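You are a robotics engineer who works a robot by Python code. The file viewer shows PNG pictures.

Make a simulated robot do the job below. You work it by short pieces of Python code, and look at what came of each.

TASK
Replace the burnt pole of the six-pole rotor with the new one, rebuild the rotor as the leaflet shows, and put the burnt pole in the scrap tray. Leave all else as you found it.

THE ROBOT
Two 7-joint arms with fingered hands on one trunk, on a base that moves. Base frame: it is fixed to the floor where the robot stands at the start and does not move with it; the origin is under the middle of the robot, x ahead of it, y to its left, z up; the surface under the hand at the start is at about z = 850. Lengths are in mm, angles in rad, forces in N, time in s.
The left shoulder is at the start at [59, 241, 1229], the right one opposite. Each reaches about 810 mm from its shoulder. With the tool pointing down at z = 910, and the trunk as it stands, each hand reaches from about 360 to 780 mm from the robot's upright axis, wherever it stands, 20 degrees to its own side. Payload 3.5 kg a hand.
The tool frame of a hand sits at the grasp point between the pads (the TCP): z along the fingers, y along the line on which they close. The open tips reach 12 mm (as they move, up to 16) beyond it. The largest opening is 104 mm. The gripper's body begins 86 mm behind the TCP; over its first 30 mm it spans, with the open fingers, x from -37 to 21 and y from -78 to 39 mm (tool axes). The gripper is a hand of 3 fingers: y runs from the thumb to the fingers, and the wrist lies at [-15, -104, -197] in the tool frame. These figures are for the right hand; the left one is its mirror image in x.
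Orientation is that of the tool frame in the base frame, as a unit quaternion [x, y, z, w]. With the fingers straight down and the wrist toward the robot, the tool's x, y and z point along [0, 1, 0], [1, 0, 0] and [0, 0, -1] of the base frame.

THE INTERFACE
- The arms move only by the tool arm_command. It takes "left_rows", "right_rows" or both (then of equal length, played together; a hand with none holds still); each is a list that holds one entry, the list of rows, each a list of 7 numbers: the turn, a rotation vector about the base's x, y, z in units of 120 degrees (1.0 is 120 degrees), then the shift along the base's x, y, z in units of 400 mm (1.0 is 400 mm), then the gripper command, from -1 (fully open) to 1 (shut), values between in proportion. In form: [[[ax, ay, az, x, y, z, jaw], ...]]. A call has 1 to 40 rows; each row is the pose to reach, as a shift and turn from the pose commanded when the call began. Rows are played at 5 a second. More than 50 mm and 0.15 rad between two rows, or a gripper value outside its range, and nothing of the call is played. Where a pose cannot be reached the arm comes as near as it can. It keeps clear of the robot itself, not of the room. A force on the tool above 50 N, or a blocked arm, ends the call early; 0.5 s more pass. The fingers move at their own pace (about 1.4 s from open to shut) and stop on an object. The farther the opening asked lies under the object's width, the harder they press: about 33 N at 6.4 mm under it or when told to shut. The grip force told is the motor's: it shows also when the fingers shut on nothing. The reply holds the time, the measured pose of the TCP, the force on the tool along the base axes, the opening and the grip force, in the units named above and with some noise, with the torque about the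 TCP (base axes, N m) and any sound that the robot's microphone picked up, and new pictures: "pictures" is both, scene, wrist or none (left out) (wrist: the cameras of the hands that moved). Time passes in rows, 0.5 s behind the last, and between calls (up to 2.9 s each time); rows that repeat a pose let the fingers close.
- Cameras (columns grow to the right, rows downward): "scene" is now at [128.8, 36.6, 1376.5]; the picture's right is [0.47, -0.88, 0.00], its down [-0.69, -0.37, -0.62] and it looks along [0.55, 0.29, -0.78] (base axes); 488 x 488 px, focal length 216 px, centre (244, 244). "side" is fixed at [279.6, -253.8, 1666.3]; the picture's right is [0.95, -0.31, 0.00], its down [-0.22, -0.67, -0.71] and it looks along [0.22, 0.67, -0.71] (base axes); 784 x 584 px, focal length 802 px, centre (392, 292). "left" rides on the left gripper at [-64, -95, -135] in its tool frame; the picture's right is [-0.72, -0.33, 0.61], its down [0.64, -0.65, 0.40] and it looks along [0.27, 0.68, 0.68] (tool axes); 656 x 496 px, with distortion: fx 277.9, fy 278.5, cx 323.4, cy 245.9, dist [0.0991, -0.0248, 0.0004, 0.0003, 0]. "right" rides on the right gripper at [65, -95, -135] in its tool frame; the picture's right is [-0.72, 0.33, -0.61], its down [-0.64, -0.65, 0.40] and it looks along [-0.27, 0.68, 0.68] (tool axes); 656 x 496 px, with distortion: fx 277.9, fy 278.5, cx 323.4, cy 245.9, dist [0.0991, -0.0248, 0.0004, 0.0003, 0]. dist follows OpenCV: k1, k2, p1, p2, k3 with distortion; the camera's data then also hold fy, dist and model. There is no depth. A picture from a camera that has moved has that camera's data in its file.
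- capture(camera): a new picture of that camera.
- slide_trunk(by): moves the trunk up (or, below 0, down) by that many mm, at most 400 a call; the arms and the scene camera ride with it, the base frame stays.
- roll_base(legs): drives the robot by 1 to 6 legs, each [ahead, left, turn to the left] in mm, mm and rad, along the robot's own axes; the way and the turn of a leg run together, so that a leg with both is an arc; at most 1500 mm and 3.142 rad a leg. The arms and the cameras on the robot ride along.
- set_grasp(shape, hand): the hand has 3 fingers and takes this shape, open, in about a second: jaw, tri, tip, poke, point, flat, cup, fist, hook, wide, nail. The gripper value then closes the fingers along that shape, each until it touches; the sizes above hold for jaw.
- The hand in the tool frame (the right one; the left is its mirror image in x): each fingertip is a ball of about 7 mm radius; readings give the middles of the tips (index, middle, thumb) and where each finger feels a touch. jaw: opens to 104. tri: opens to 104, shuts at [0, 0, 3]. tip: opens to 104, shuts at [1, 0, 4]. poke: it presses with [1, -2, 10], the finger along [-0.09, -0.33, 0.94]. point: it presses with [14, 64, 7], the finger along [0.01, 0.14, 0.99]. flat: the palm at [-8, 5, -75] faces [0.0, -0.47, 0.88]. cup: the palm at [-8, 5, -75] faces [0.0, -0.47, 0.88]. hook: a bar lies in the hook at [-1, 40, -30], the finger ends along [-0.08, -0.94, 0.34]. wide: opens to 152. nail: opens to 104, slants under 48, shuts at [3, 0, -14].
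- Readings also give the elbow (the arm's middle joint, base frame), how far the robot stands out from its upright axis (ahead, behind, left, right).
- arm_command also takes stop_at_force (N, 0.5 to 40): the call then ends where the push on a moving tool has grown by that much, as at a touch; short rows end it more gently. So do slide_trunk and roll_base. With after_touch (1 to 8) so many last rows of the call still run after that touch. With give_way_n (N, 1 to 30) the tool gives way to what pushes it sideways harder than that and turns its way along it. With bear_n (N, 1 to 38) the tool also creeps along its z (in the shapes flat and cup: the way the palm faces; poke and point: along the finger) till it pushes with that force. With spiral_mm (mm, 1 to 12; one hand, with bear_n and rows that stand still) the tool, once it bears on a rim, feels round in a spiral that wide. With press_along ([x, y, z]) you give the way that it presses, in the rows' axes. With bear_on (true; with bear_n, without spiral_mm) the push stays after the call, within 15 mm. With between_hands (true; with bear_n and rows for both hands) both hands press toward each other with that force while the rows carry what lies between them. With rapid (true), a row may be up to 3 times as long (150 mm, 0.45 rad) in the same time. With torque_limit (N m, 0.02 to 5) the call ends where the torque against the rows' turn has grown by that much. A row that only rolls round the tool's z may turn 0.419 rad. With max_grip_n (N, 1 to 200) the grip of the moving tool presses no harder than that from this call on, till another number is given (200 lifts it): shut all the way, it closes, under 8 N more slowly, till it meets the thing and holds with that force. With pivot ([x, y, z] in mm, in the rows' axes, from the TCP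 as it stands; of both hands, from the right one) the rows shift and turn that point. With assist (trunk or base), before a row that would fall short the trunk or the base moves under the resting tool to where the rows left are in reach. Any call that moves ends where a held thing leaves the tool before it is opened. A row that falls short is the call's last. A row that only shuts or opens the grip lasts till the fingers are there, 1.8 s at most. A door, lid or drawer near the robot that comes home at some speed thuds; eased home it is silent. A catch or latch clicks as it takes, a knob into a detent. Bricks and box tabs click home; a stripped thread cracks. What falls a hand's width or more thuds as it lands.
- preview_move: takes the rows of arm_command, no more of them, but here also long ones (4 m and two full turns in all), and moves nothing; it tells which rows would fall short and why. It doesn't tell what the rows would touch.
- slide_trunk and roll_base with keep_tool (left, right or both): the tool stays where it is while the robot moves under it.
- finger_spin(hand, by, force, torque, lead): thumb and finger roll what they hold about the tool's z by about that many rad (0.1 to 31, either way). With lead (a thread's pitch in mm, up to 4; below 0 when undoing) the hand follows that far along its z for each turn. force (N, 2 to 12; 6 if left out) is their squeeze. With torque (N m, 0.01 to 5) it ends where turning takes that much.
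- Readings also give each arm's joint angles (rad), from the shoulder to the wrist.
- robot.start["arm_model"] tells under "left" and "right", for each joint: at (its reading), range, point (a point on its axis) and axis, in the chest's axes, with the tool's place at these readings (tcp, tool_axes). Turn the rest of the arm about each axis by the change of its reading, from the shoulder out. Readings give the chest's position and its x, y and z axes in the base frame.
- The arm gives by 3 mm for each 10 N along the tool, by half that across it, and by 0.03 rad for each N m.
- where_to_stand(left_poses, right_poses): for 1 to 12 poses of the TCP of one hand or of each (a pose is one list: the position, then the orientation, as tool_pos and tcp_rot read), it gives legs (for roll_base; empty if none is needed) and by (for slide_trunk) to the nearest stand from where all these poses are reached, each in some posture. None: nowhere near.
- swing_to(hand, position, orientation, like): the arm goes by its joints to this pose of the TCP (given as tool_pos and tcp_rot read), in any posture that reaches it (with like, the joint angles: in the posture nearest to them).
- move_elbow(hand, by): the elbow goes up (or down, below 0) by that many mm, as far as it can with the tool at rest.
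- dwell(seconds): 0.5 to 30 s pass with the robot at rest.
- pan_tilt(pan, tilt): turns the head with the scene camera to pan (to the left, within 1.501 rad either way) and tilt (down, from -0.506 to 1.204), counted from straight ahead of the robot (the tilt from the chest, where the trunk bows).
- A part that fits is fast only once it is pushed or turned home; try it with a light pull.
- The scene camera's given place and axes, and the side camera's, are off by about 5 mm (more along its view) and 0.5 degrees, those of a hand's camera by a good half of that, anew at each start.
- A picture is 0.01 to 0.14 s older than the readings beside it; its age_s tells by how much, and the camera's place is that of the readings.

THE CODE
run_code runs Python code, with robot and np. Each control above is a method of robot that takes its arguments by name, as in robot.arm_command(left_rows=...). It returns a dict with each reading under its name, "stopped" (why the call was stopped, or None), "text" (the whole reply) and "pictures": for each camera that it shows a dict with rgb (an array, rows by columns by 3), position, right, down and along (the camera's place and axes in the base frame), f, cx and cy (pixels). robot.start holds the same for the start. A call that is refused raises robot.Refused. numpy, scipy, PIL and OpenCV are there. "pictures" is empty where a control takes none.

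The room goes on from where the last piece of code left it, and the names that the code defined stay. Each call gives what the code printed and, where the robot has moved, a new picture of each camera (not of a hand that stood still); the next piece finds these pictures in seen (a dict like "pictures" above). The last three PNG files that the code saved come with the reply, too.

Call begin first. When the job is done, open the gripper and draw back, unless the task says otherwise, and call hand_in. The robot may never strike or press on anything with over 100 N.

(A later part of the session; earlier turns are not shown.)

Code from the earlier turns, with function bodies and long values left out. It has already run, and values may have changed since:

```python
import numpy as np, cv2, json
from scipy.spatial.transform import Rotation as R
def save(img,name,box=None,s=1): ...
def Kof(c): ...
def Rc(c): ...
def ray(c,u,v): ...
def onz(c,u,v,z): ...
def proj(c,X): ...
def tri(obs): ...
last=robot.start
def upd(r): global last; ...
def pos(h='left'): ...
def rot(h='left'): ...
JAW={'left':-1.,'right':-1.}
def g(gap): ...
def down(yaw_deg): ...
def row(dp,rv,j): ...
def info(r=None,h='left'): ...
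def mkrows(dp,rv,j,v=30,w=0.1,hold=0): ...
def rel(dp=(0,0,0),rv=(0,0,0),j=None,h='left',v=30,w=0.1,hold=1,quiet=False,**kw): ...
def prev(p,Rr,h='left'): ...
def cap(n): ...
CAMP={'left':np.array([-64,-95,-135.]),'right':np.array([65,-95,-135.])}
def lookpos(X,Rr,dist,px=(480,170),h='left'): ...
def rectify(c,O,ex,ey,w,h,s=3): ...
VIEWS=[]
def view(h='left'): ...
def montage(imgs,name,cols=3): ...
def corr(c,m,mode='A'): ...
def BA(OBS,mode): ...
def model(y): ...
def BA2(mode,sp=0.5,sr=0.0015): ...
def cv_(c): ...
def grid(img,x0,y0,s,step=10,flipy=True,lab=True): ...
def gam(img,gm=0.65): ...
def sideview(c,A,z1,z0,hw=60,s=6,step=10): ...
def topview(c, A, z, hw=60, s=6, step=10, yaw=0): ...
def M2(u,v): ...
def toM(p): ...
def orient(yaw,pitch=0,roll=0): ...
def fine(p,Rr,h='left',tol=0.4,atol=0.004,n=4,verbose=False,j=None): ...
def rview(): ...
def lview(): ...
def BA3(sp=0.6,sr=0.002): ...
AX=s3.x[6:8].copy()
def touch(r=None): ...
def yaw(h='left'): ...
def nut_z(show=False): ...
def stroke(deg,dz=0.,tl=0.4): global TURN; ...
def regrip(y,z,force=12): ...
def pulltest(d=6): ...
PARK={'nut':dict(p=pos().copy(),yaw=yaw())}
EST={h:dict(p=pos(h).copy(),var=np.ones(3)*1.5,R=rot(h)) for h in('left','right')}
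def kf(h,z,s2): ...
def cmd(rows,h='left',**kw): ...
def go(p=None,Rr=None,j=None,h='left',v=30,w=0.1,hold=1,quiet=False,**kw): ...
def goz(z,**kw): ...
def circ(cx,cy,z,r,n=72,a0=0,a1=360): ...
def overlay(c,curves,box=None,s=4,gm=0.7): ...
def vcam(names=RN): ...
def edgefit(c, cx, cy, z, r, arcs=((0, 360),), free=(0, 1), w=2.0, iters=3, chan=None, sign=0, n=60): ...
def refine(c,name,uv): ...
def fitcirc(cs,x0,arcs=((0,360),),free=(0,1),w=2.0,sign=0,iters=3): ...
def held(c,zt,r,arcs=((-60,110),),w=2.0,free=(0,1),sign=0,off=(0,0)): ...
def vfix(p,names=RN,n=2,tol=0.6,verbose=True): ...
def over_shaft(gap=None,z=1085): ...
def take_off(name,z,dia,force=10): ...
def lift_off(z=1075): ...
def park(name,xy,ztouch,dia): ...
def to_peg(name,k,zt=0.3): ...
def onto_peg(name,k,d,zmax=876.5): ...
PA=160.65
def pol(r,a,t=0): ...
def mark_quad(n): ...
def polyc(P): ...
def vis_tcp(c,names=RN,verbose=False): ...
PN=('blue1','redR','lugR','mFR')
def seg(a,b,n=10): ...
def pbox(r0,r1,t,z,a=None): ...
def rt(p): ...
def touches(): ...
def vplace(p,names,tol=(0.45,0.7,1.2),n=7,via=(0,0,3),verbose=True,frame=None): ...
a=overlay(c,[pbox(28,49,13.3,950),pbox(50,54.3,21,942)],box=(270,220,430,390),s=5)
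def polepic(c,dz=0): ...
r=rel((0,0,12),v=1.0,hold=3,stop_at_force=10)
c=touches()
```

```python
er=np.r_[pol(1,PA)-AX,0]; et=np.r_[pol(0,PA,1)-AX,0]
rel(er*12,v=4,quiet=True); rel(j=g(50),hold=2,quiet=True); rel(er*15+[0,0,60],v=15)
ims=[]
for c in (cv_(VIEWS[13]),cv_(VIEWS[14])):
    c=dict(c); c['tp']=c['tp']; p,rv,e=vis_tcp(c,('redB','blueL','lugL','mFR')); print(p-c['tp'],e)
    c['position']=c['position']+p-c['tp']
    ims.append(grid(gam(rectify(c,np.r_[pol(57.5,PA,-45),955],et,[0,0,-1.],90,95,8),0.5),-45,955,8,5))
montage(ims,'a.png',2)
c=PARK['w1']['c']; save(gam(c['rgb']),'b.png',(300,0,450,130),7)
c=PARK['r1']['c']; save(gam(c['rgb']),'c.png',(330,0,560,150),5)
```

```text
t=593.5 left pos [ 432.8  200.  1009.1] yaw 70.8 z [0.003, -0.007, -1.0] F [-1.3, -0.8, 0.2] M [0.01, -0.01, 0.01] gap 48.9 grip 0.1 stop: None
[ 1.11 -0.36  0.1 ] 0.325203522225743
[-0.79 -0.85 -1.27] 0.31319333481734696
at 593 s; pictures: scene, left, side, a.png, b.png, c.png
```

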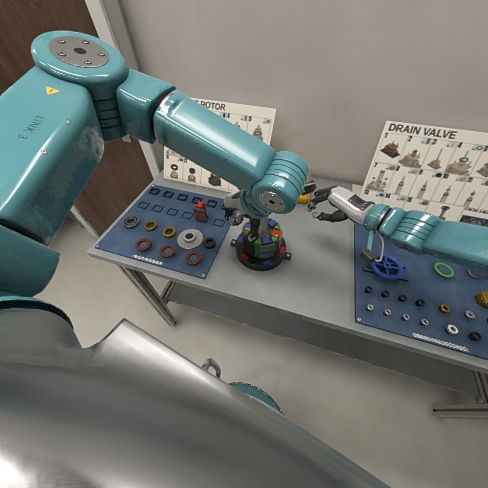

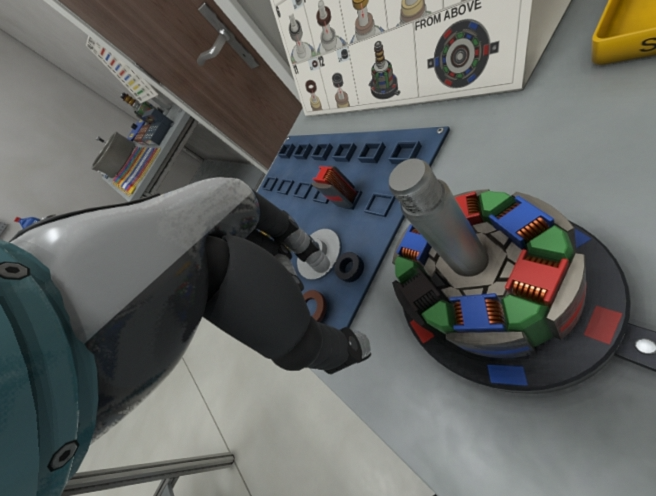

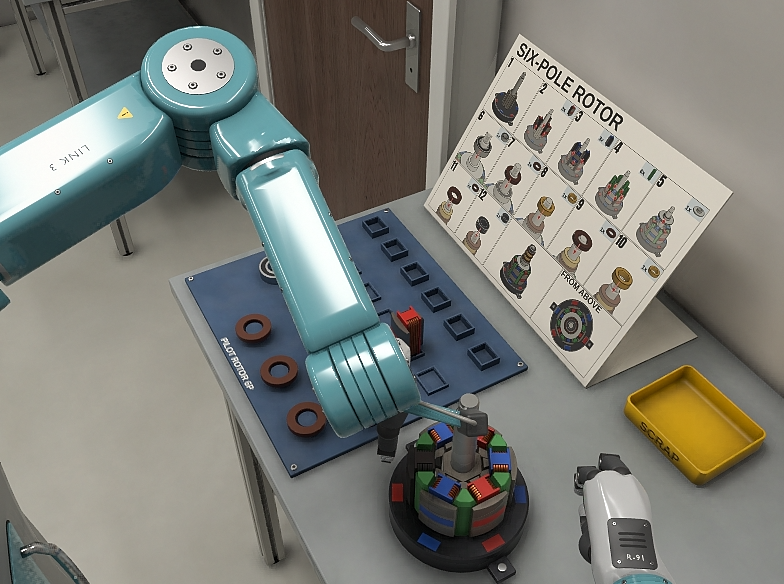

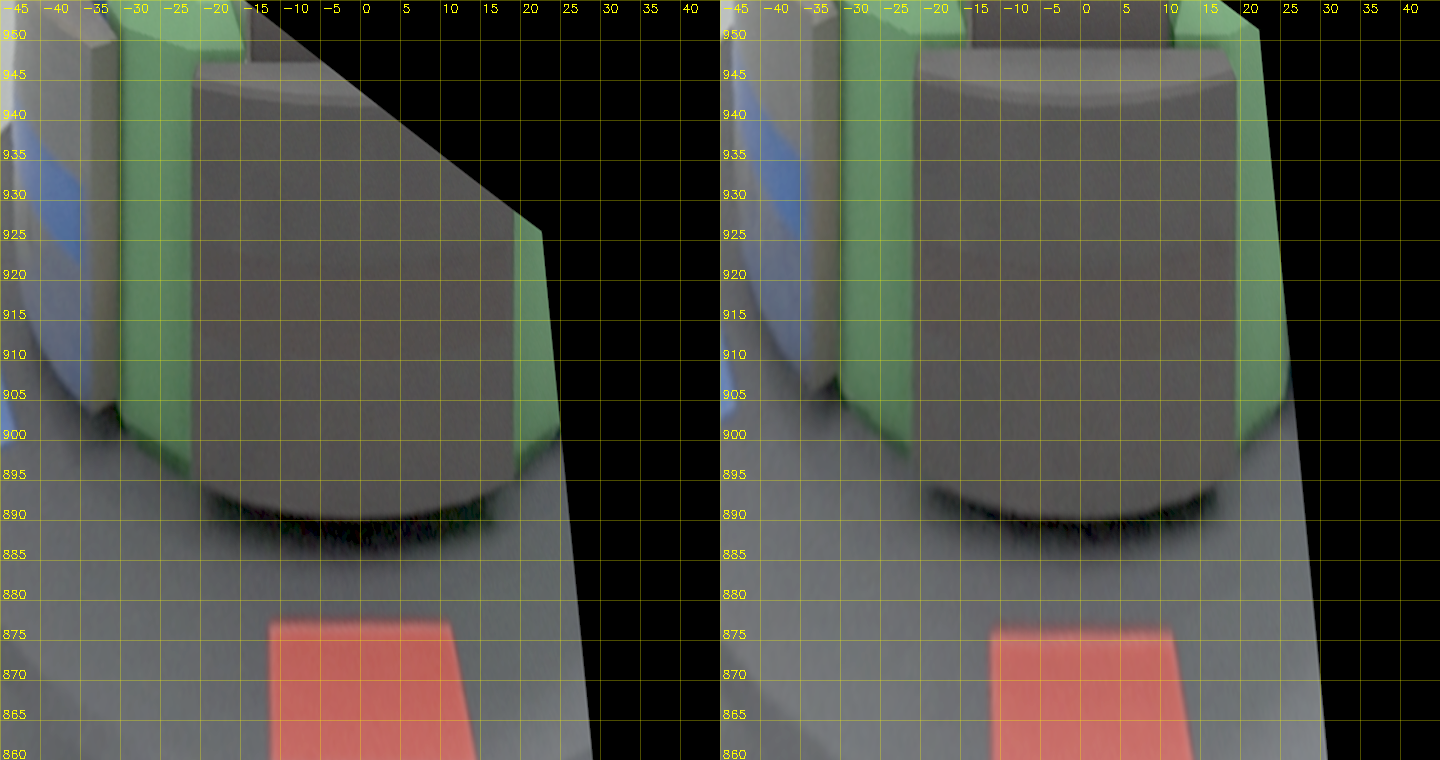

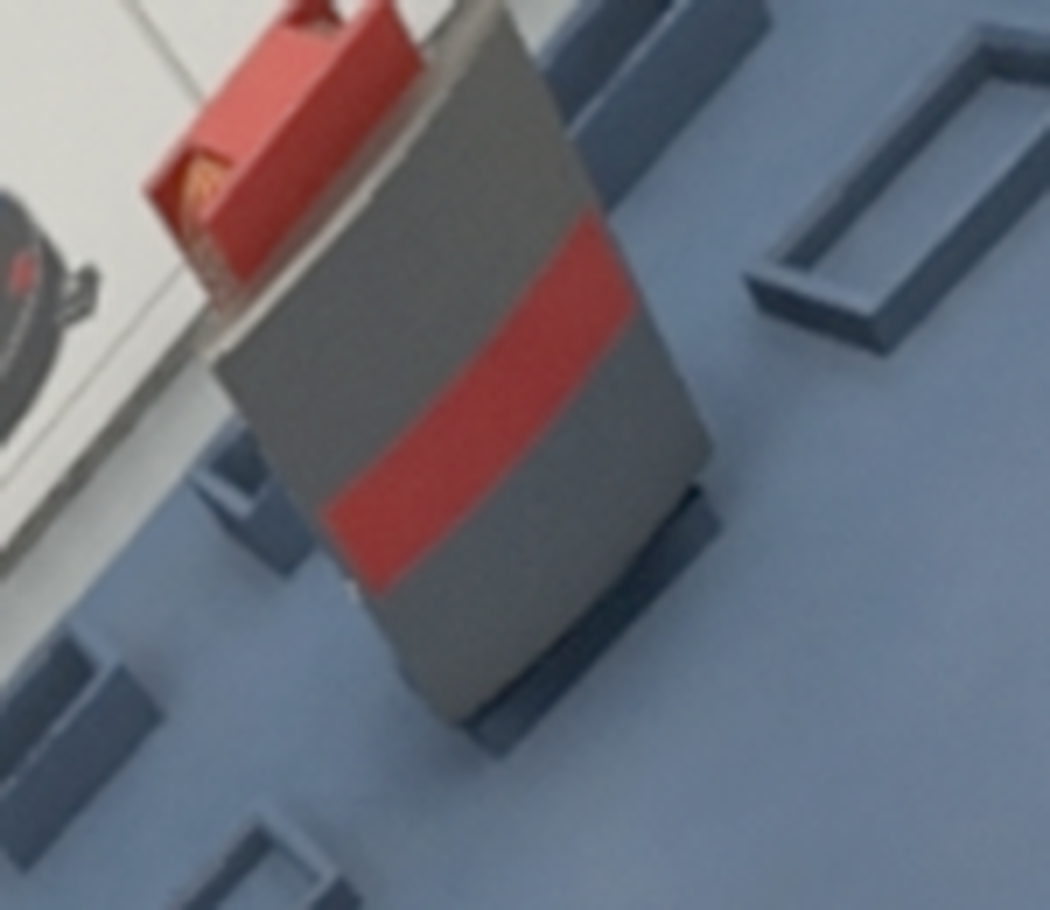

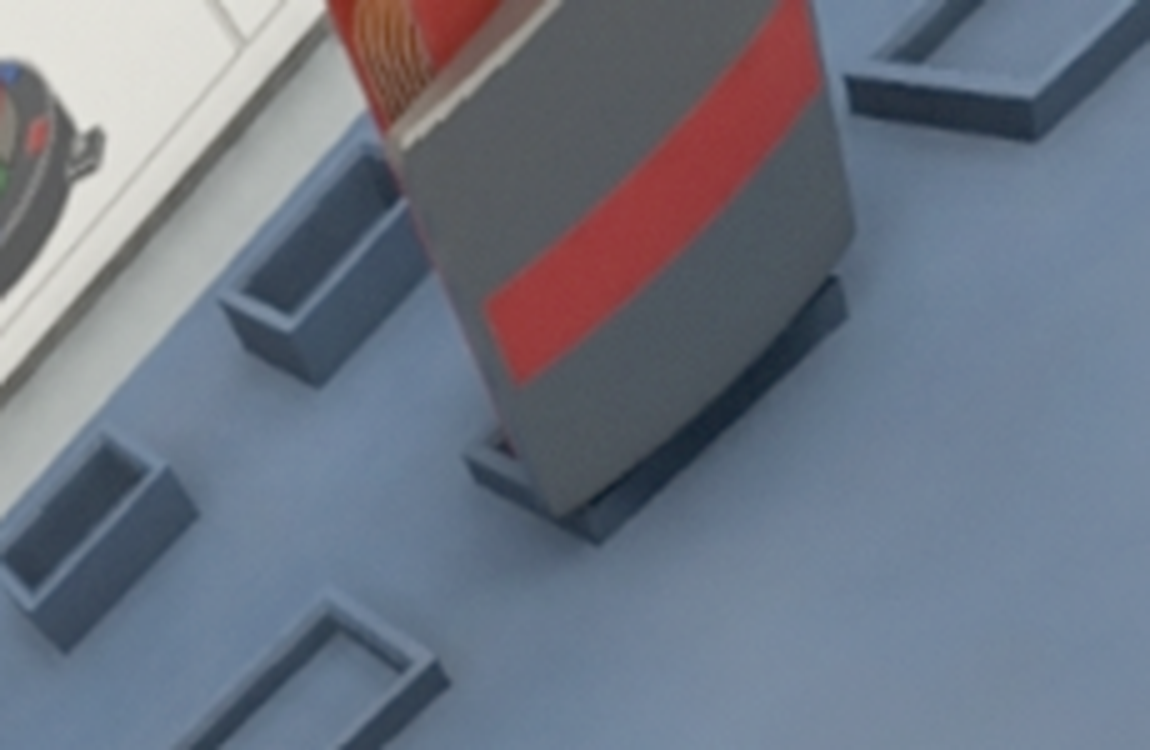

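```python
goz(1100,quiet=True)
go((420,230,1100),down(PA-180),w=0.13)
r=upd(robot.set_grasp(shape='flat',hand='left')); JAW['left']=-1; touch()
for j in (-1,-0.6,-0.2):
    r=rel(j=j,hold=4,quiet=True); print(j,r['left_fingertips'],r['left_finger_gap'])
r=rel(j=-1,hold=4,quiet=True)
print(last['left_joint angles'],last['left_elbow'],last['chest position'])
```

```text
t=598.0 left pos [ 420.2  230.2 1099.5] yaw -19.4 z [0.003, -0.0, -1.0] F [-0.3, -0.1, 1.0] M [-0.01, 0.02, -0.04] gap 48.9 grip 0.1 stop: None
   tips [[-11.3, 94.3, -21.1], [11.0, 103.1, -15.9], [-45.7, 53.0, -45.1]] touch None meanF None []
-1 [[-11.4, 97.2, -25.7], [10.8, 106.2, -19.7], [-39.7, 55.5, -47.4]] 96.0
-0.6 [[-11.0, 96.1, -23.5], [10.8, 106.2, -19.7], [-39.7, 55.5, -47.4]] 0.0
-0.2 [[-11.0, 96.1, -23.5], [10.8, 106.2, -19.7], [-39.7, 55.5, -47.4]] 0.0
[2.316, 1.189, -2.119, 2.344, 1.279, -1.012, 0.915] [169.7, 512.1, 1322.6] [33.6, 0.1, 1252.8]
at 618 s; pictures: scene, left, side
```

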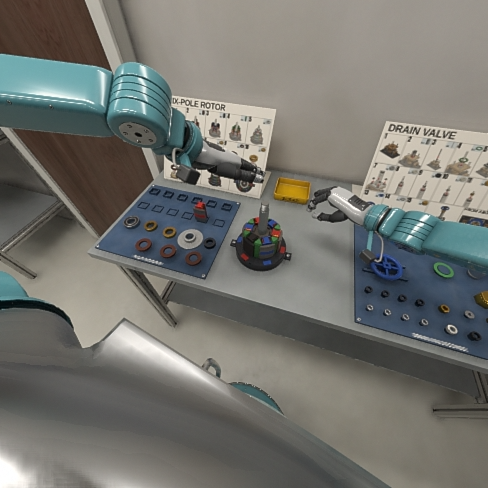

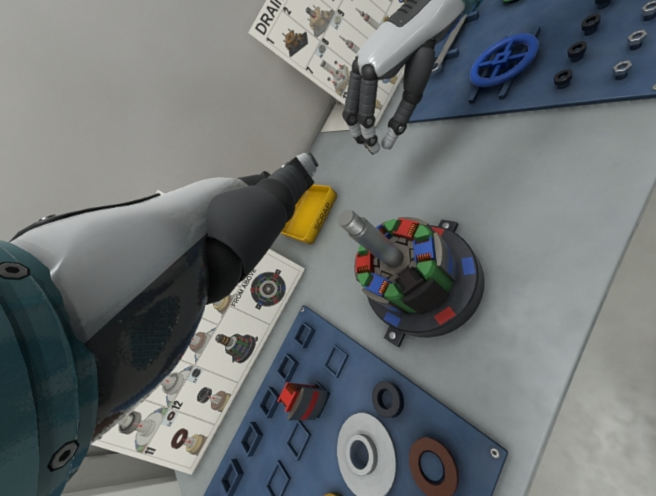

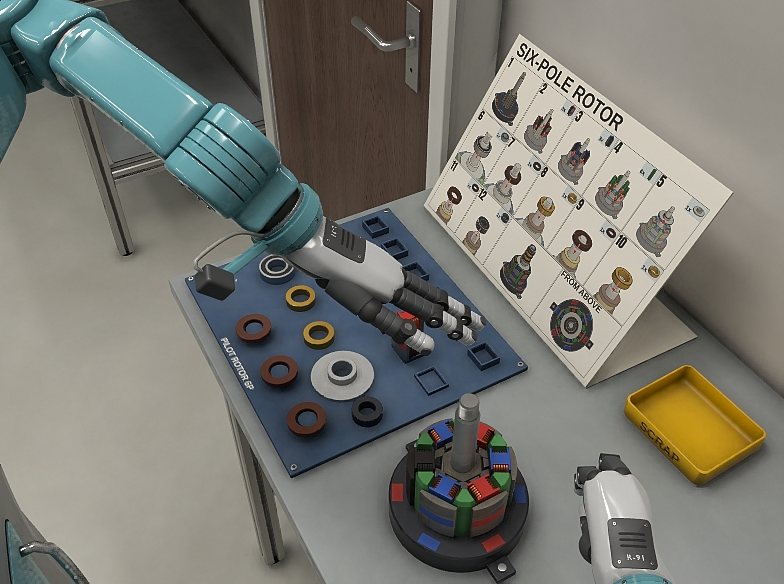

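```python
MT=np.array([10.8,106.2,-19.7])
X=np.r_[pol(62,PA),905]
for yw,pt,px,d in [(45,30,(150,180),235),(40,30,(150,200),240),(35,25,(140,190),235),(45,35,(150,220),250)]:
    Rr=orient(yw,pt); p=lookpos(X,Rr,d,px,'right'); cam=p+Rr.apply(CAMP['right'])
    print(yw,pt,'tcp',p,'r',np.linalg.norm(p[:2]-AX).round(),'cam',cam,rt(cam),'wrist',p+Rr.apply([-15,-104,-197]),'knuckle',p+Rr.apply([0,45,-40]))
Rlf=orient(PA-180,-10)
def tcp_for_tip(X,Rr=None): return np.array(X)-(Rr or Rlf).apply(MT)
p=tcp_for_tip(np.r_[pol(70,PA,-2),890]); print(p,p+Rlf.apply([15,-104,-197]),p+Rlf.apply(CAMP['left']))
print(prev(tcp_for_tip(np.r_[pol(110,PA,-2),1080]),Rlf)); print(prev(p,Rlf))
```

```text
45 30 tcp [505.14  68.24 935.76] r 107.0 cam [ 352.94    7.26 1006.46] [  90.8   210.   1006.46] wrist [ 382.41  -75.7  1054.37] knuckle [518.55  81.66 992.9 ]
40 30 tcp [488.31  68.72 948.79] r 108.0 cam [ 331.37   21.24 1019.49] [ 115.78  203.96 1019.49] wrist [ 353.5   -63.97 1067.39] knuckle [ 502.84   80.92 1005.93]
35 25 tcp [488.66  65.27 948.15] r 112.0 cam [ 333.7    35.51 1031.72] [ 118.31  189.72 1031.72] wrist [ 351.86  -48.83 1082.74] knuckle [ 508.23   78.97 1003.42]
45 35 tcp [487.76  70.9  959.49] r 106.0 cam [ 331.61    5.96 1016.79] [ 110.5   218.29 1016.79] wrist [ 358.23  -79.85 1061.22] knuckle [ 497.6    80.74 1018.07]
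[337.32 225.99 889.04] [ 277.94  262.74 1101.11] [ 248.95  187.9  1038.28]
left hand would fall short: row 3, 4 (row 3: joint 4 at its end (1 is at the shoulder); short by 28.0 mm and 0.035 rad; the last pose is in reach with the trunk moved by -150.0 mm; with assist the robot looks for a place from which the rows are in reach)
left fingertips at the last pose, as now bent (base frame): [[389.0, 196.0, 1087.0], [405.0, 214.0, 1080.0], [346.0, 181.0, 1116.0]]
every row is in reach
left fingertips at the last pose, as now bent (base frame): [[426.0, 183.0, 897.0], [442.0, 201.0, 890.0], [383.0, 168.0, 926.0]]
at 618 s; pictures: scene, side
```

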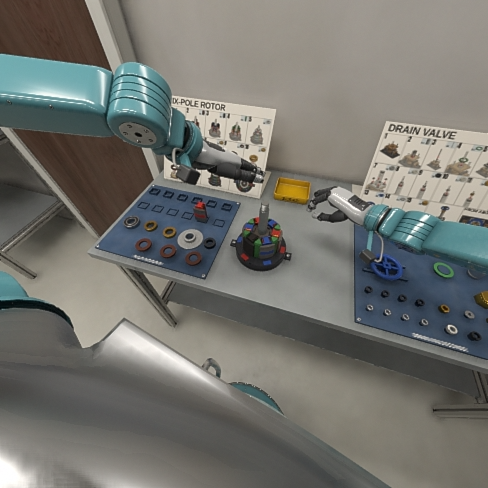

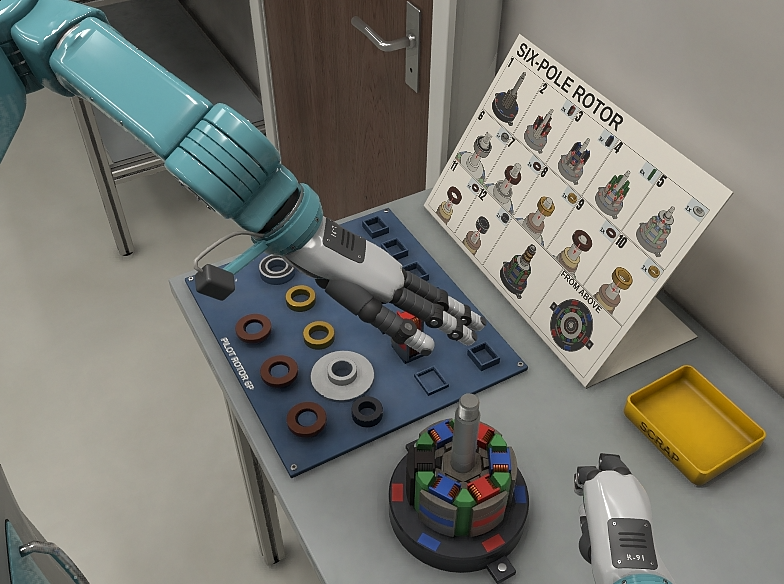

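```python
Rr=orient(50,42); p=lookpos(X,Rr,240,(150,200),'right'); print(p,np.linalg.norm(p[:2]-AX),p+Rr.apply(CAMP['right']),p+Rr.apply([-15,-104,-197]),p+Rr.apply([0,45,-40]),p+Rr.apply([0,-50,-60]))
Ro2,po2=Rr,p
print(prev(p+[20,-30,60],Rr,'right').split('\n')[0])
go(p+[30,-30,70],Rr,h='right',v=20)
go(p,Rr,h='right',v=12,stop_at_force=5)
for W in (np.r_[pol(45,PA,-10),1095],np.r_[pol(50,PA,-2),1000],np.r_[pol(82,PA,-2),975],np.r_[pol(82,PA,-2),915]):
    t=prev(tcp_for_tip(W),Rlf).split('\n')[0]; print(t)
    if 'every row' not in t: break
    go(tcp_for_tip(W),Rlf,v=15)
touch(); cr=rview()
save(sideview(cr,pol(70,PA),970,865,60,8,5),'a.png')
```

```text
[504.68  71.26 936.99] 104.11267624629072 [351.04 -11.5  974.8 ] [ 381.76  -98.57 1013.8 ] [508.97  76.37 996.83] [454.99  12.04 948.12]
every row is in reach
t=619.4 right pos [ 535.1   41.5 1008. ] yaw 49.7 z [0.43, 0.512, -0.743] F [-0.8, 1.0, 0.1] M [-0.02, -0.03, -0.04] gap 4.5 grip 0.0 stop: None
t=623.1 right pos [504.1  71.  934.2] yaw 49.8 z [0.428, 0.514, -0.744] F [0.3, 0.1, 0.8] M [-0.03, 0.02, 0.0] gap 4.5 grip 0.1 stop: None
every row is in reach
t=624.4 left pos [ 363.5  225.5 1094.2] yaw -19.1 z [-0.159, 0.055, -0.986] F [-0.6, 0.6, -0.6] M [-0.04, 0.01, 0.0] gap 0.0 grip 0.1 stop: None
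every row is in reach
t=626.2 left pos [355.2 219.  998.2] yaw -19.2 z [-0.16, 0.057, -0.985] F [0.2, 0.1, -0.4] M [0.02, 0.0, 0.02] gap 0.0 grip 0.1 stop: None
left hand would fall short: row 1 (row 1: joint 4 at its end (1 is at the shoulder); short by 19.0 mm and 0.0 rad; the last pose is in reach with the trunk moved by 50.0 mm; with assist the robot looks for a place from which the rows are in reach)
   tips [[-11.0, 96.1, -23.5], [10.8, 106.2, -19.7], [-39.7, 55.5, -47.4]] touch None meanF None []
at 626 s; pictures: scene, right, left, side, a.png
```

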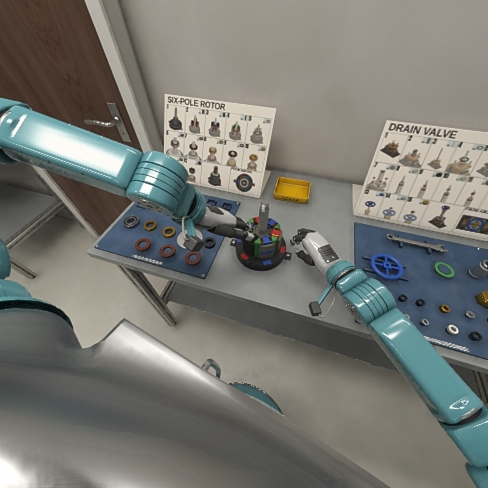

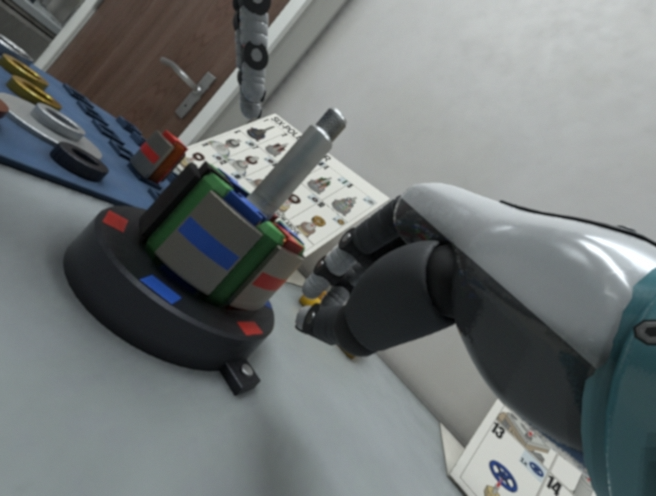

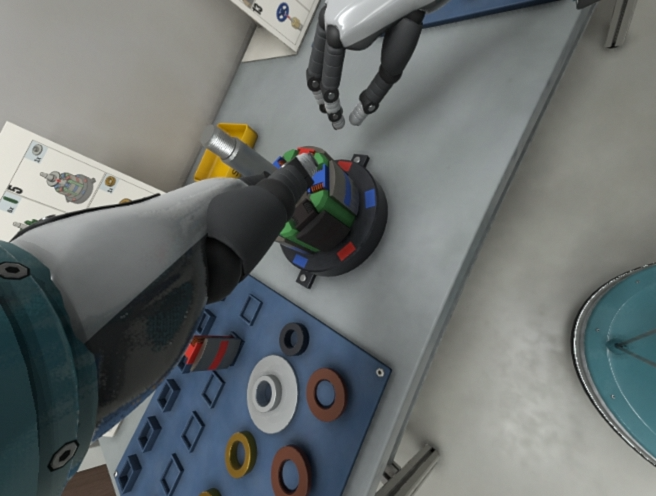

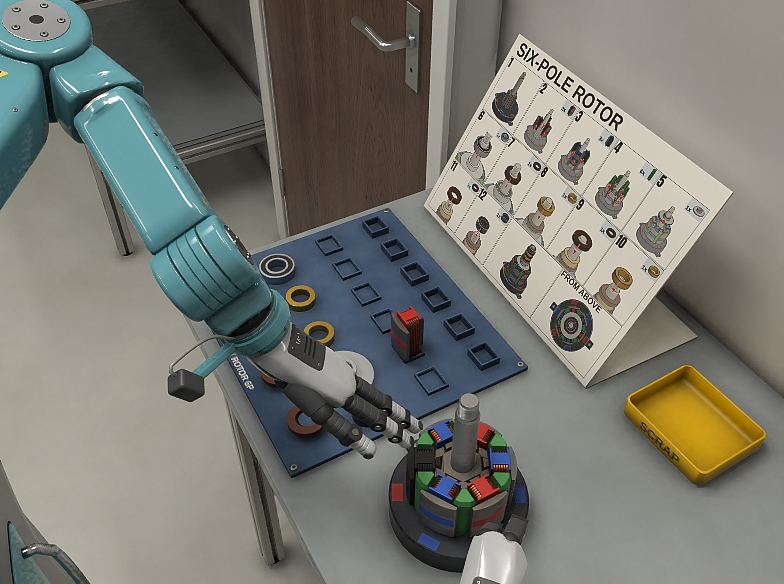

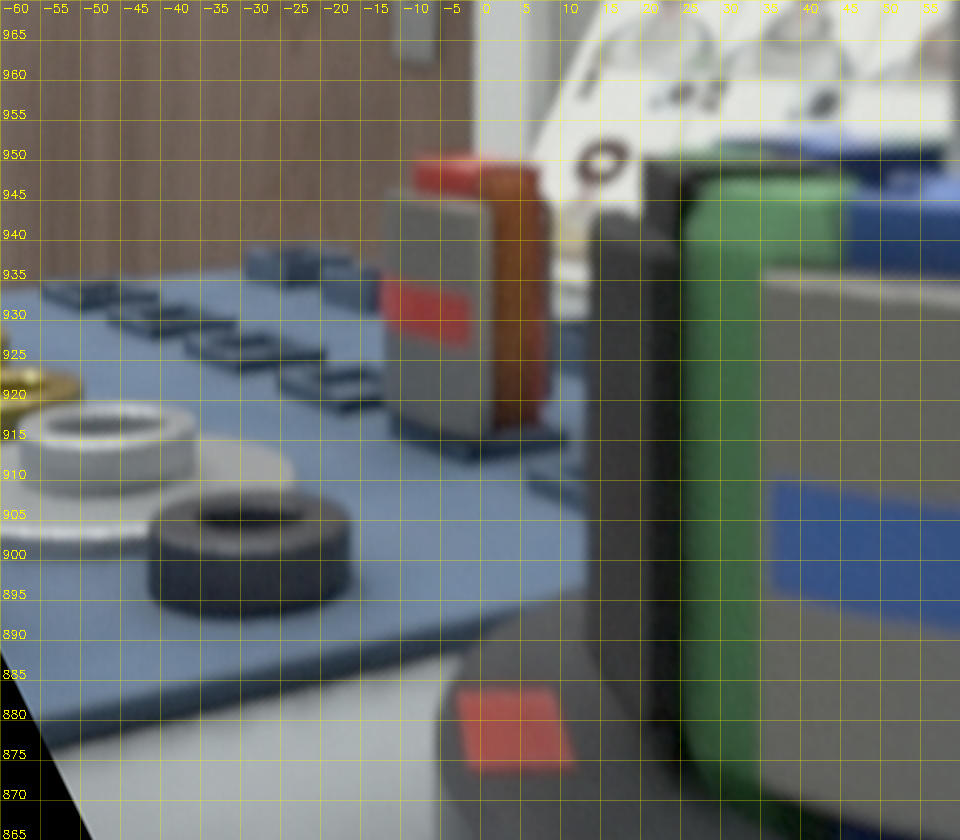

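```python
r=upd(robot.slide_trunk(by=60,keep_tool='both')); info(r); info(r,'right'); print(r['chest position'],r['left_joint angles'])
for h in('left','right'): EST[h]=dict(p=pos(h).copy(),var=np.ones(3)*1.5,R=rot(h))
for W in (np.r_[pol(82,PA,-2),975],np.r_[pol(82,PA,-2),915]):
    t=prev(tcp_for_tip(W),Rlf).split('\n')[0]; print(t)
    if 'every row' not in t: break
    go(tcp_for_tip(W),Rlf,v=15)
touch(); cr=rview(); print(last['chest position'],last['left_joint angles'])
save(sideview(cr,pol(70,PA),970,865,60,8,5),'a.png')
```

```text
t=627.8 left pos [355.1 218.8 998.3] yaw -19.5 z [-0.166, 0.056, -0.984] F [-0.2, 0.3, -0.4] M [0.0, -0.02, 0.0] gap 0.0 grip 0.1 stop: None
t=627.8 right pos [504.1  70.9 933.8] yaw 49.6 z [0.429, 0.515, -0.742] F [-0.7, -0.5, 0.3] M [-0.04, 0.01, 0.04] gap 4.5 grip 0.0 stop: None
[22.7, -0.2, 1308.1] [1.854, 1.082, -2.231, 2.372, 0.826, -0.949, 1.206]
every row is in reach
t=629.0 left pos [325.6 232.9 974.5] yaw -19.5 z [-0.165, 0.054, -0.985] F [-0.3, -0.5, 0.1] M [0.01, -0.02, 0.0] gap 0.0 grip 0.1 stop: None
every row is in reach
t=630.3 left pos [325.9 230.  915.2] yaw -19.4 z [-0.16, 0.06, -0.985] F [-0.4, 0.7, -0.1] M [-0.04, 0.01, 0.0] gap 0.0 grip 0.0 stop: None
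   tips [[-11.0, 96.1, -23.5], [10.8, 106.2, -19.7], [-39.7, 55.5, -47.4]] touch None meanF None []
[22.5, -0.2, 1308.2] [1.464, 1.101, -2.159, 2.306, 0.454, -0.92, 1.311]
at 630 s; pictures: scene, left, side, a.png
```

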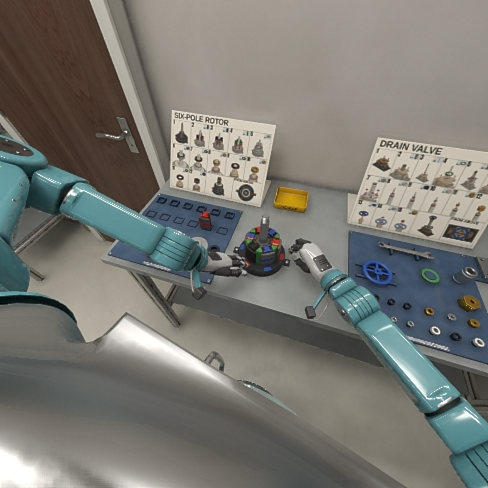

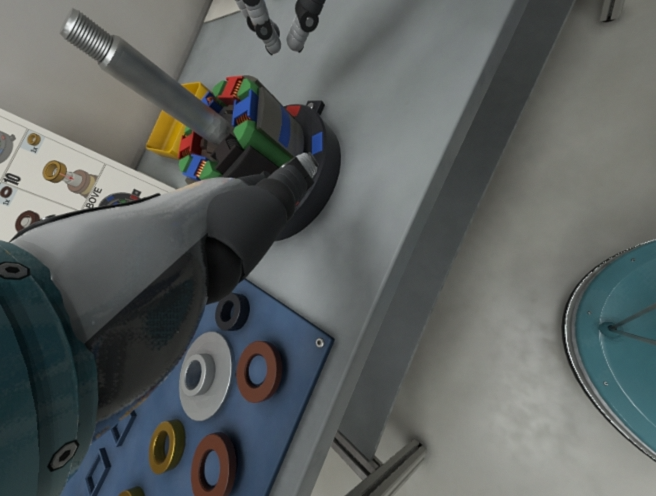

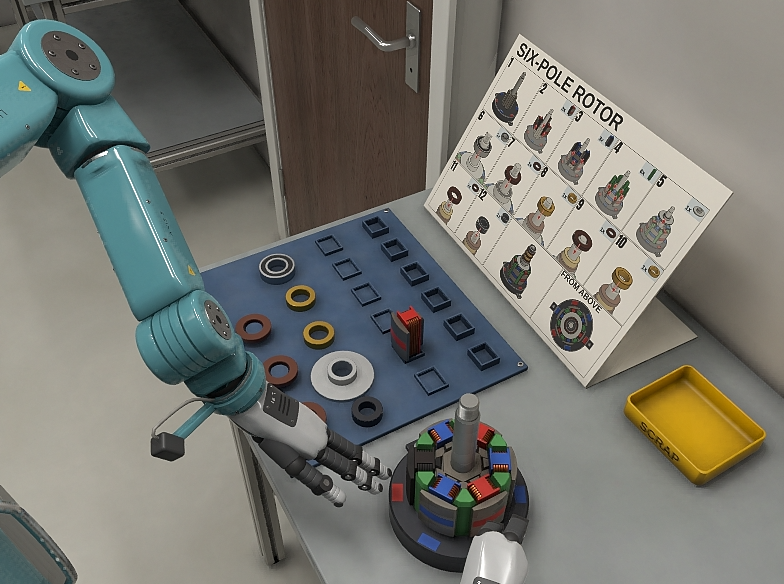

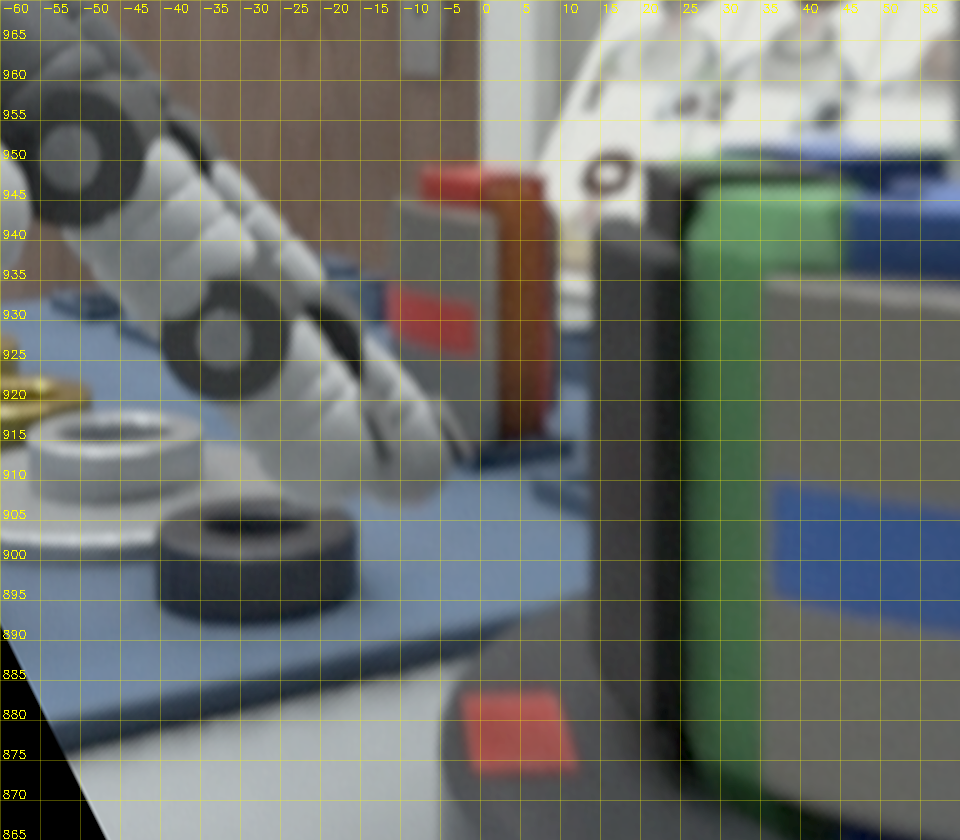

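```python
Rlf=orient(PA-180,-2)
go(tcp_for_tip(np.r_[pol(74,PA,-1),900]),Rlf,v=8,w=0.05)
r=rel((0,0,-16),v=1,hold=0,stop_at_force=1.5); touch()
def tipw(): return rt(pos()+rot().apply(last['left_fingertips'][1]))
print(tipw()); a=sideview(rview(),pol(60,PA),960,865,45,9,5)
r=rel(-er*16,v=1,hold=0,stop_at_force=4); touch(); print(tipw())
montage([a,sideview(rview(),pol(60,PA),960,865,45,9,5)],'a.png',2)
```

```text
t=631.5 left pos [332.8 226.  884.5] yaw -19.4 z [-0.036, 0.016, -0.999] F [-0.3, 0.2, 0.7] M [0.02, -0.03, 0.0] gap 0.0 grip 0.1 stop: None
t=635.5 left pos [334.  225.1 869.9] yaw -19.5 z [-0.033, 0.011, -0.999] F [0.2, 0.3, -1.1] M [0.0, 0.01, 0.02] gap 0.0 grip 0.1 stop: stopped in row 16 (left hand): the force on the tool changed by as much as was asked; the commanded pose now lies on the row's line, as far along as the tool got
   tips [[-11.0, 96.1, -23.5], [11.1, 106.8, -20.3], [-39.7, 55.5, -47.4]] touch None meanF None []
[ 73.39  -0.13 886.51]
t=639.1 left pos [346.  221.7 869.8] yaw -19.4 z [-0.027, 0.008, -1.0] F [-1.3, 0.0, 0.2] M [-0.02, -0.07, 0.03] gap 0.0 grip 0.0 stop: stopped in row 16 (left hand): the force on the tool changed by as much as was asked; the commanded pose now lies on the row's line, as far along as the tool got
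   tips [[-11.0, 96.1, -23.5], [11.2, 104.2, -18.7], [-39.7, 55.5, -47.4]] touch [None, [9.7, 108.8, -18.9], None] meanF None []
[ 63.71  -1.21 885.52]
at 639 s; pictures: scene, left, side, a.png
```

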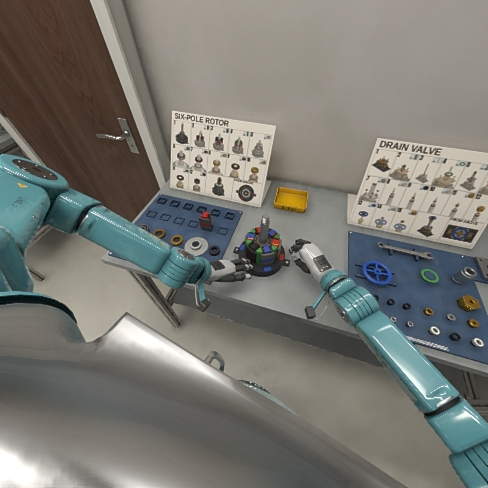

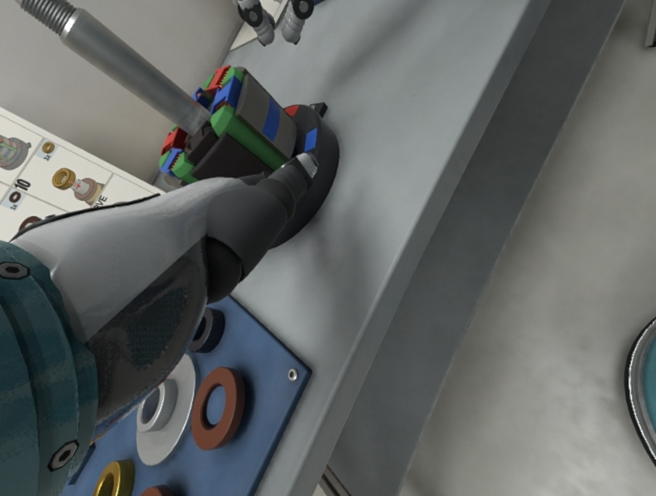

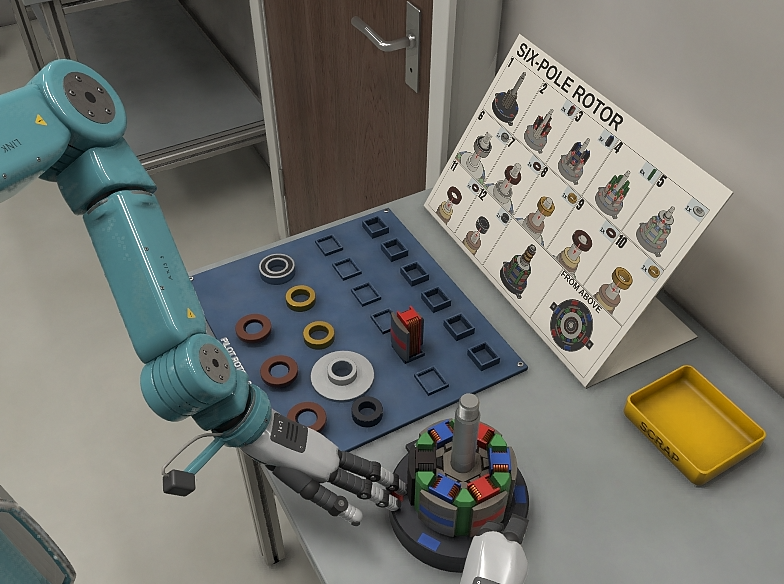

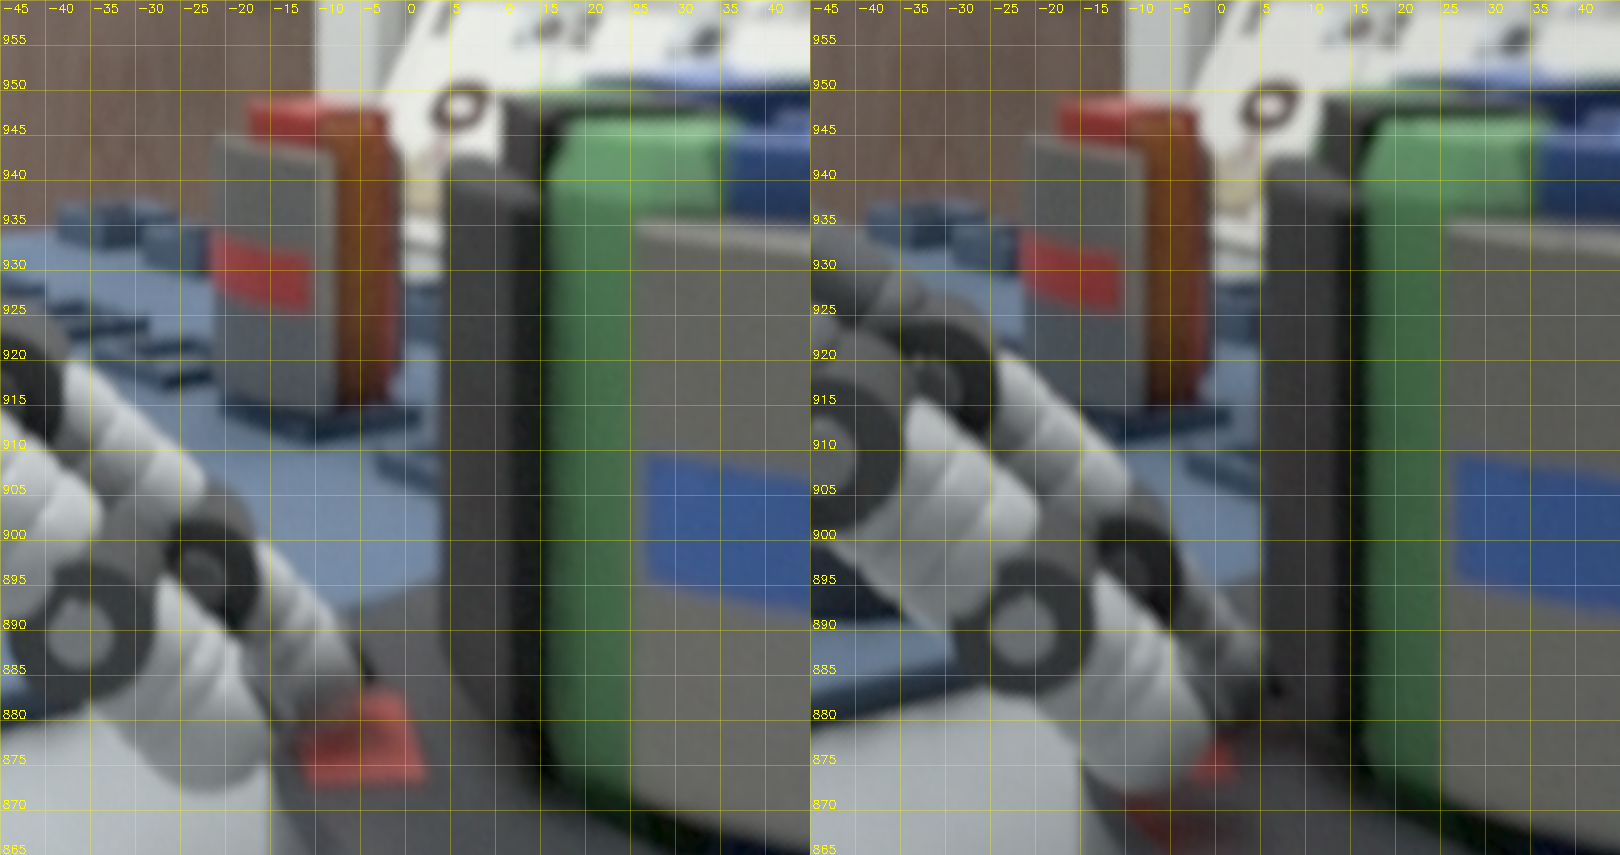

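```python
r=rel(-er*2.5,v=0.6,hold=3,stop_at_force=7); touch(); print(tipw())
a=sideview(rview(),pol(60,PA),985,865,45,8,5)
r=rel((0,0,12),v=1,hold=3,stop_at_force=10); touch(); print(tipw())
montage([a,sideview(rview(),pol(60,PA),985,865,45,8,5)],'a.png',2)
```

```text
t=641.2 left pos [346.3 221.8 869.8] yaw -19.2 z [-0.028, 0.015, -1.0] F [-6.7, 2.6, 0.4] M [-0.03, -0.13, 0.05] gap 0.0 grip 0.0 stop: None
   tips [[-11.0, 96.1, -23.5], [11.4, 106.5, -18.7], [-39.7, 55.5, -47.4]] touch [None, [9.4, 109.2, -18.6], None] meanF [-5.6, 1.7, 1.34] []
[ 61.15  -1.79 885.25]
t=644.7 left pos [344.8 221.4 878.4] yaw -19.2 z [-0.052, 0.022, -0.998] F [-5.3, 3.0, -6.2] M [0.12, 0.51, 0.09] gap 0.0 grip 0.1 stop: None
   tips [[-11.0, 96.1, -23.5], [11.5, 104.0, -18.0], [-39.7, 55.5, -47.4]] touch [None, [9.5, 111.8, -16.7], None] meanF [-4.93, 1.85, -4.85] []
[ 64.61  -1.04 890.54]
at 645 s; pictures: scene, left, side, a.png
```

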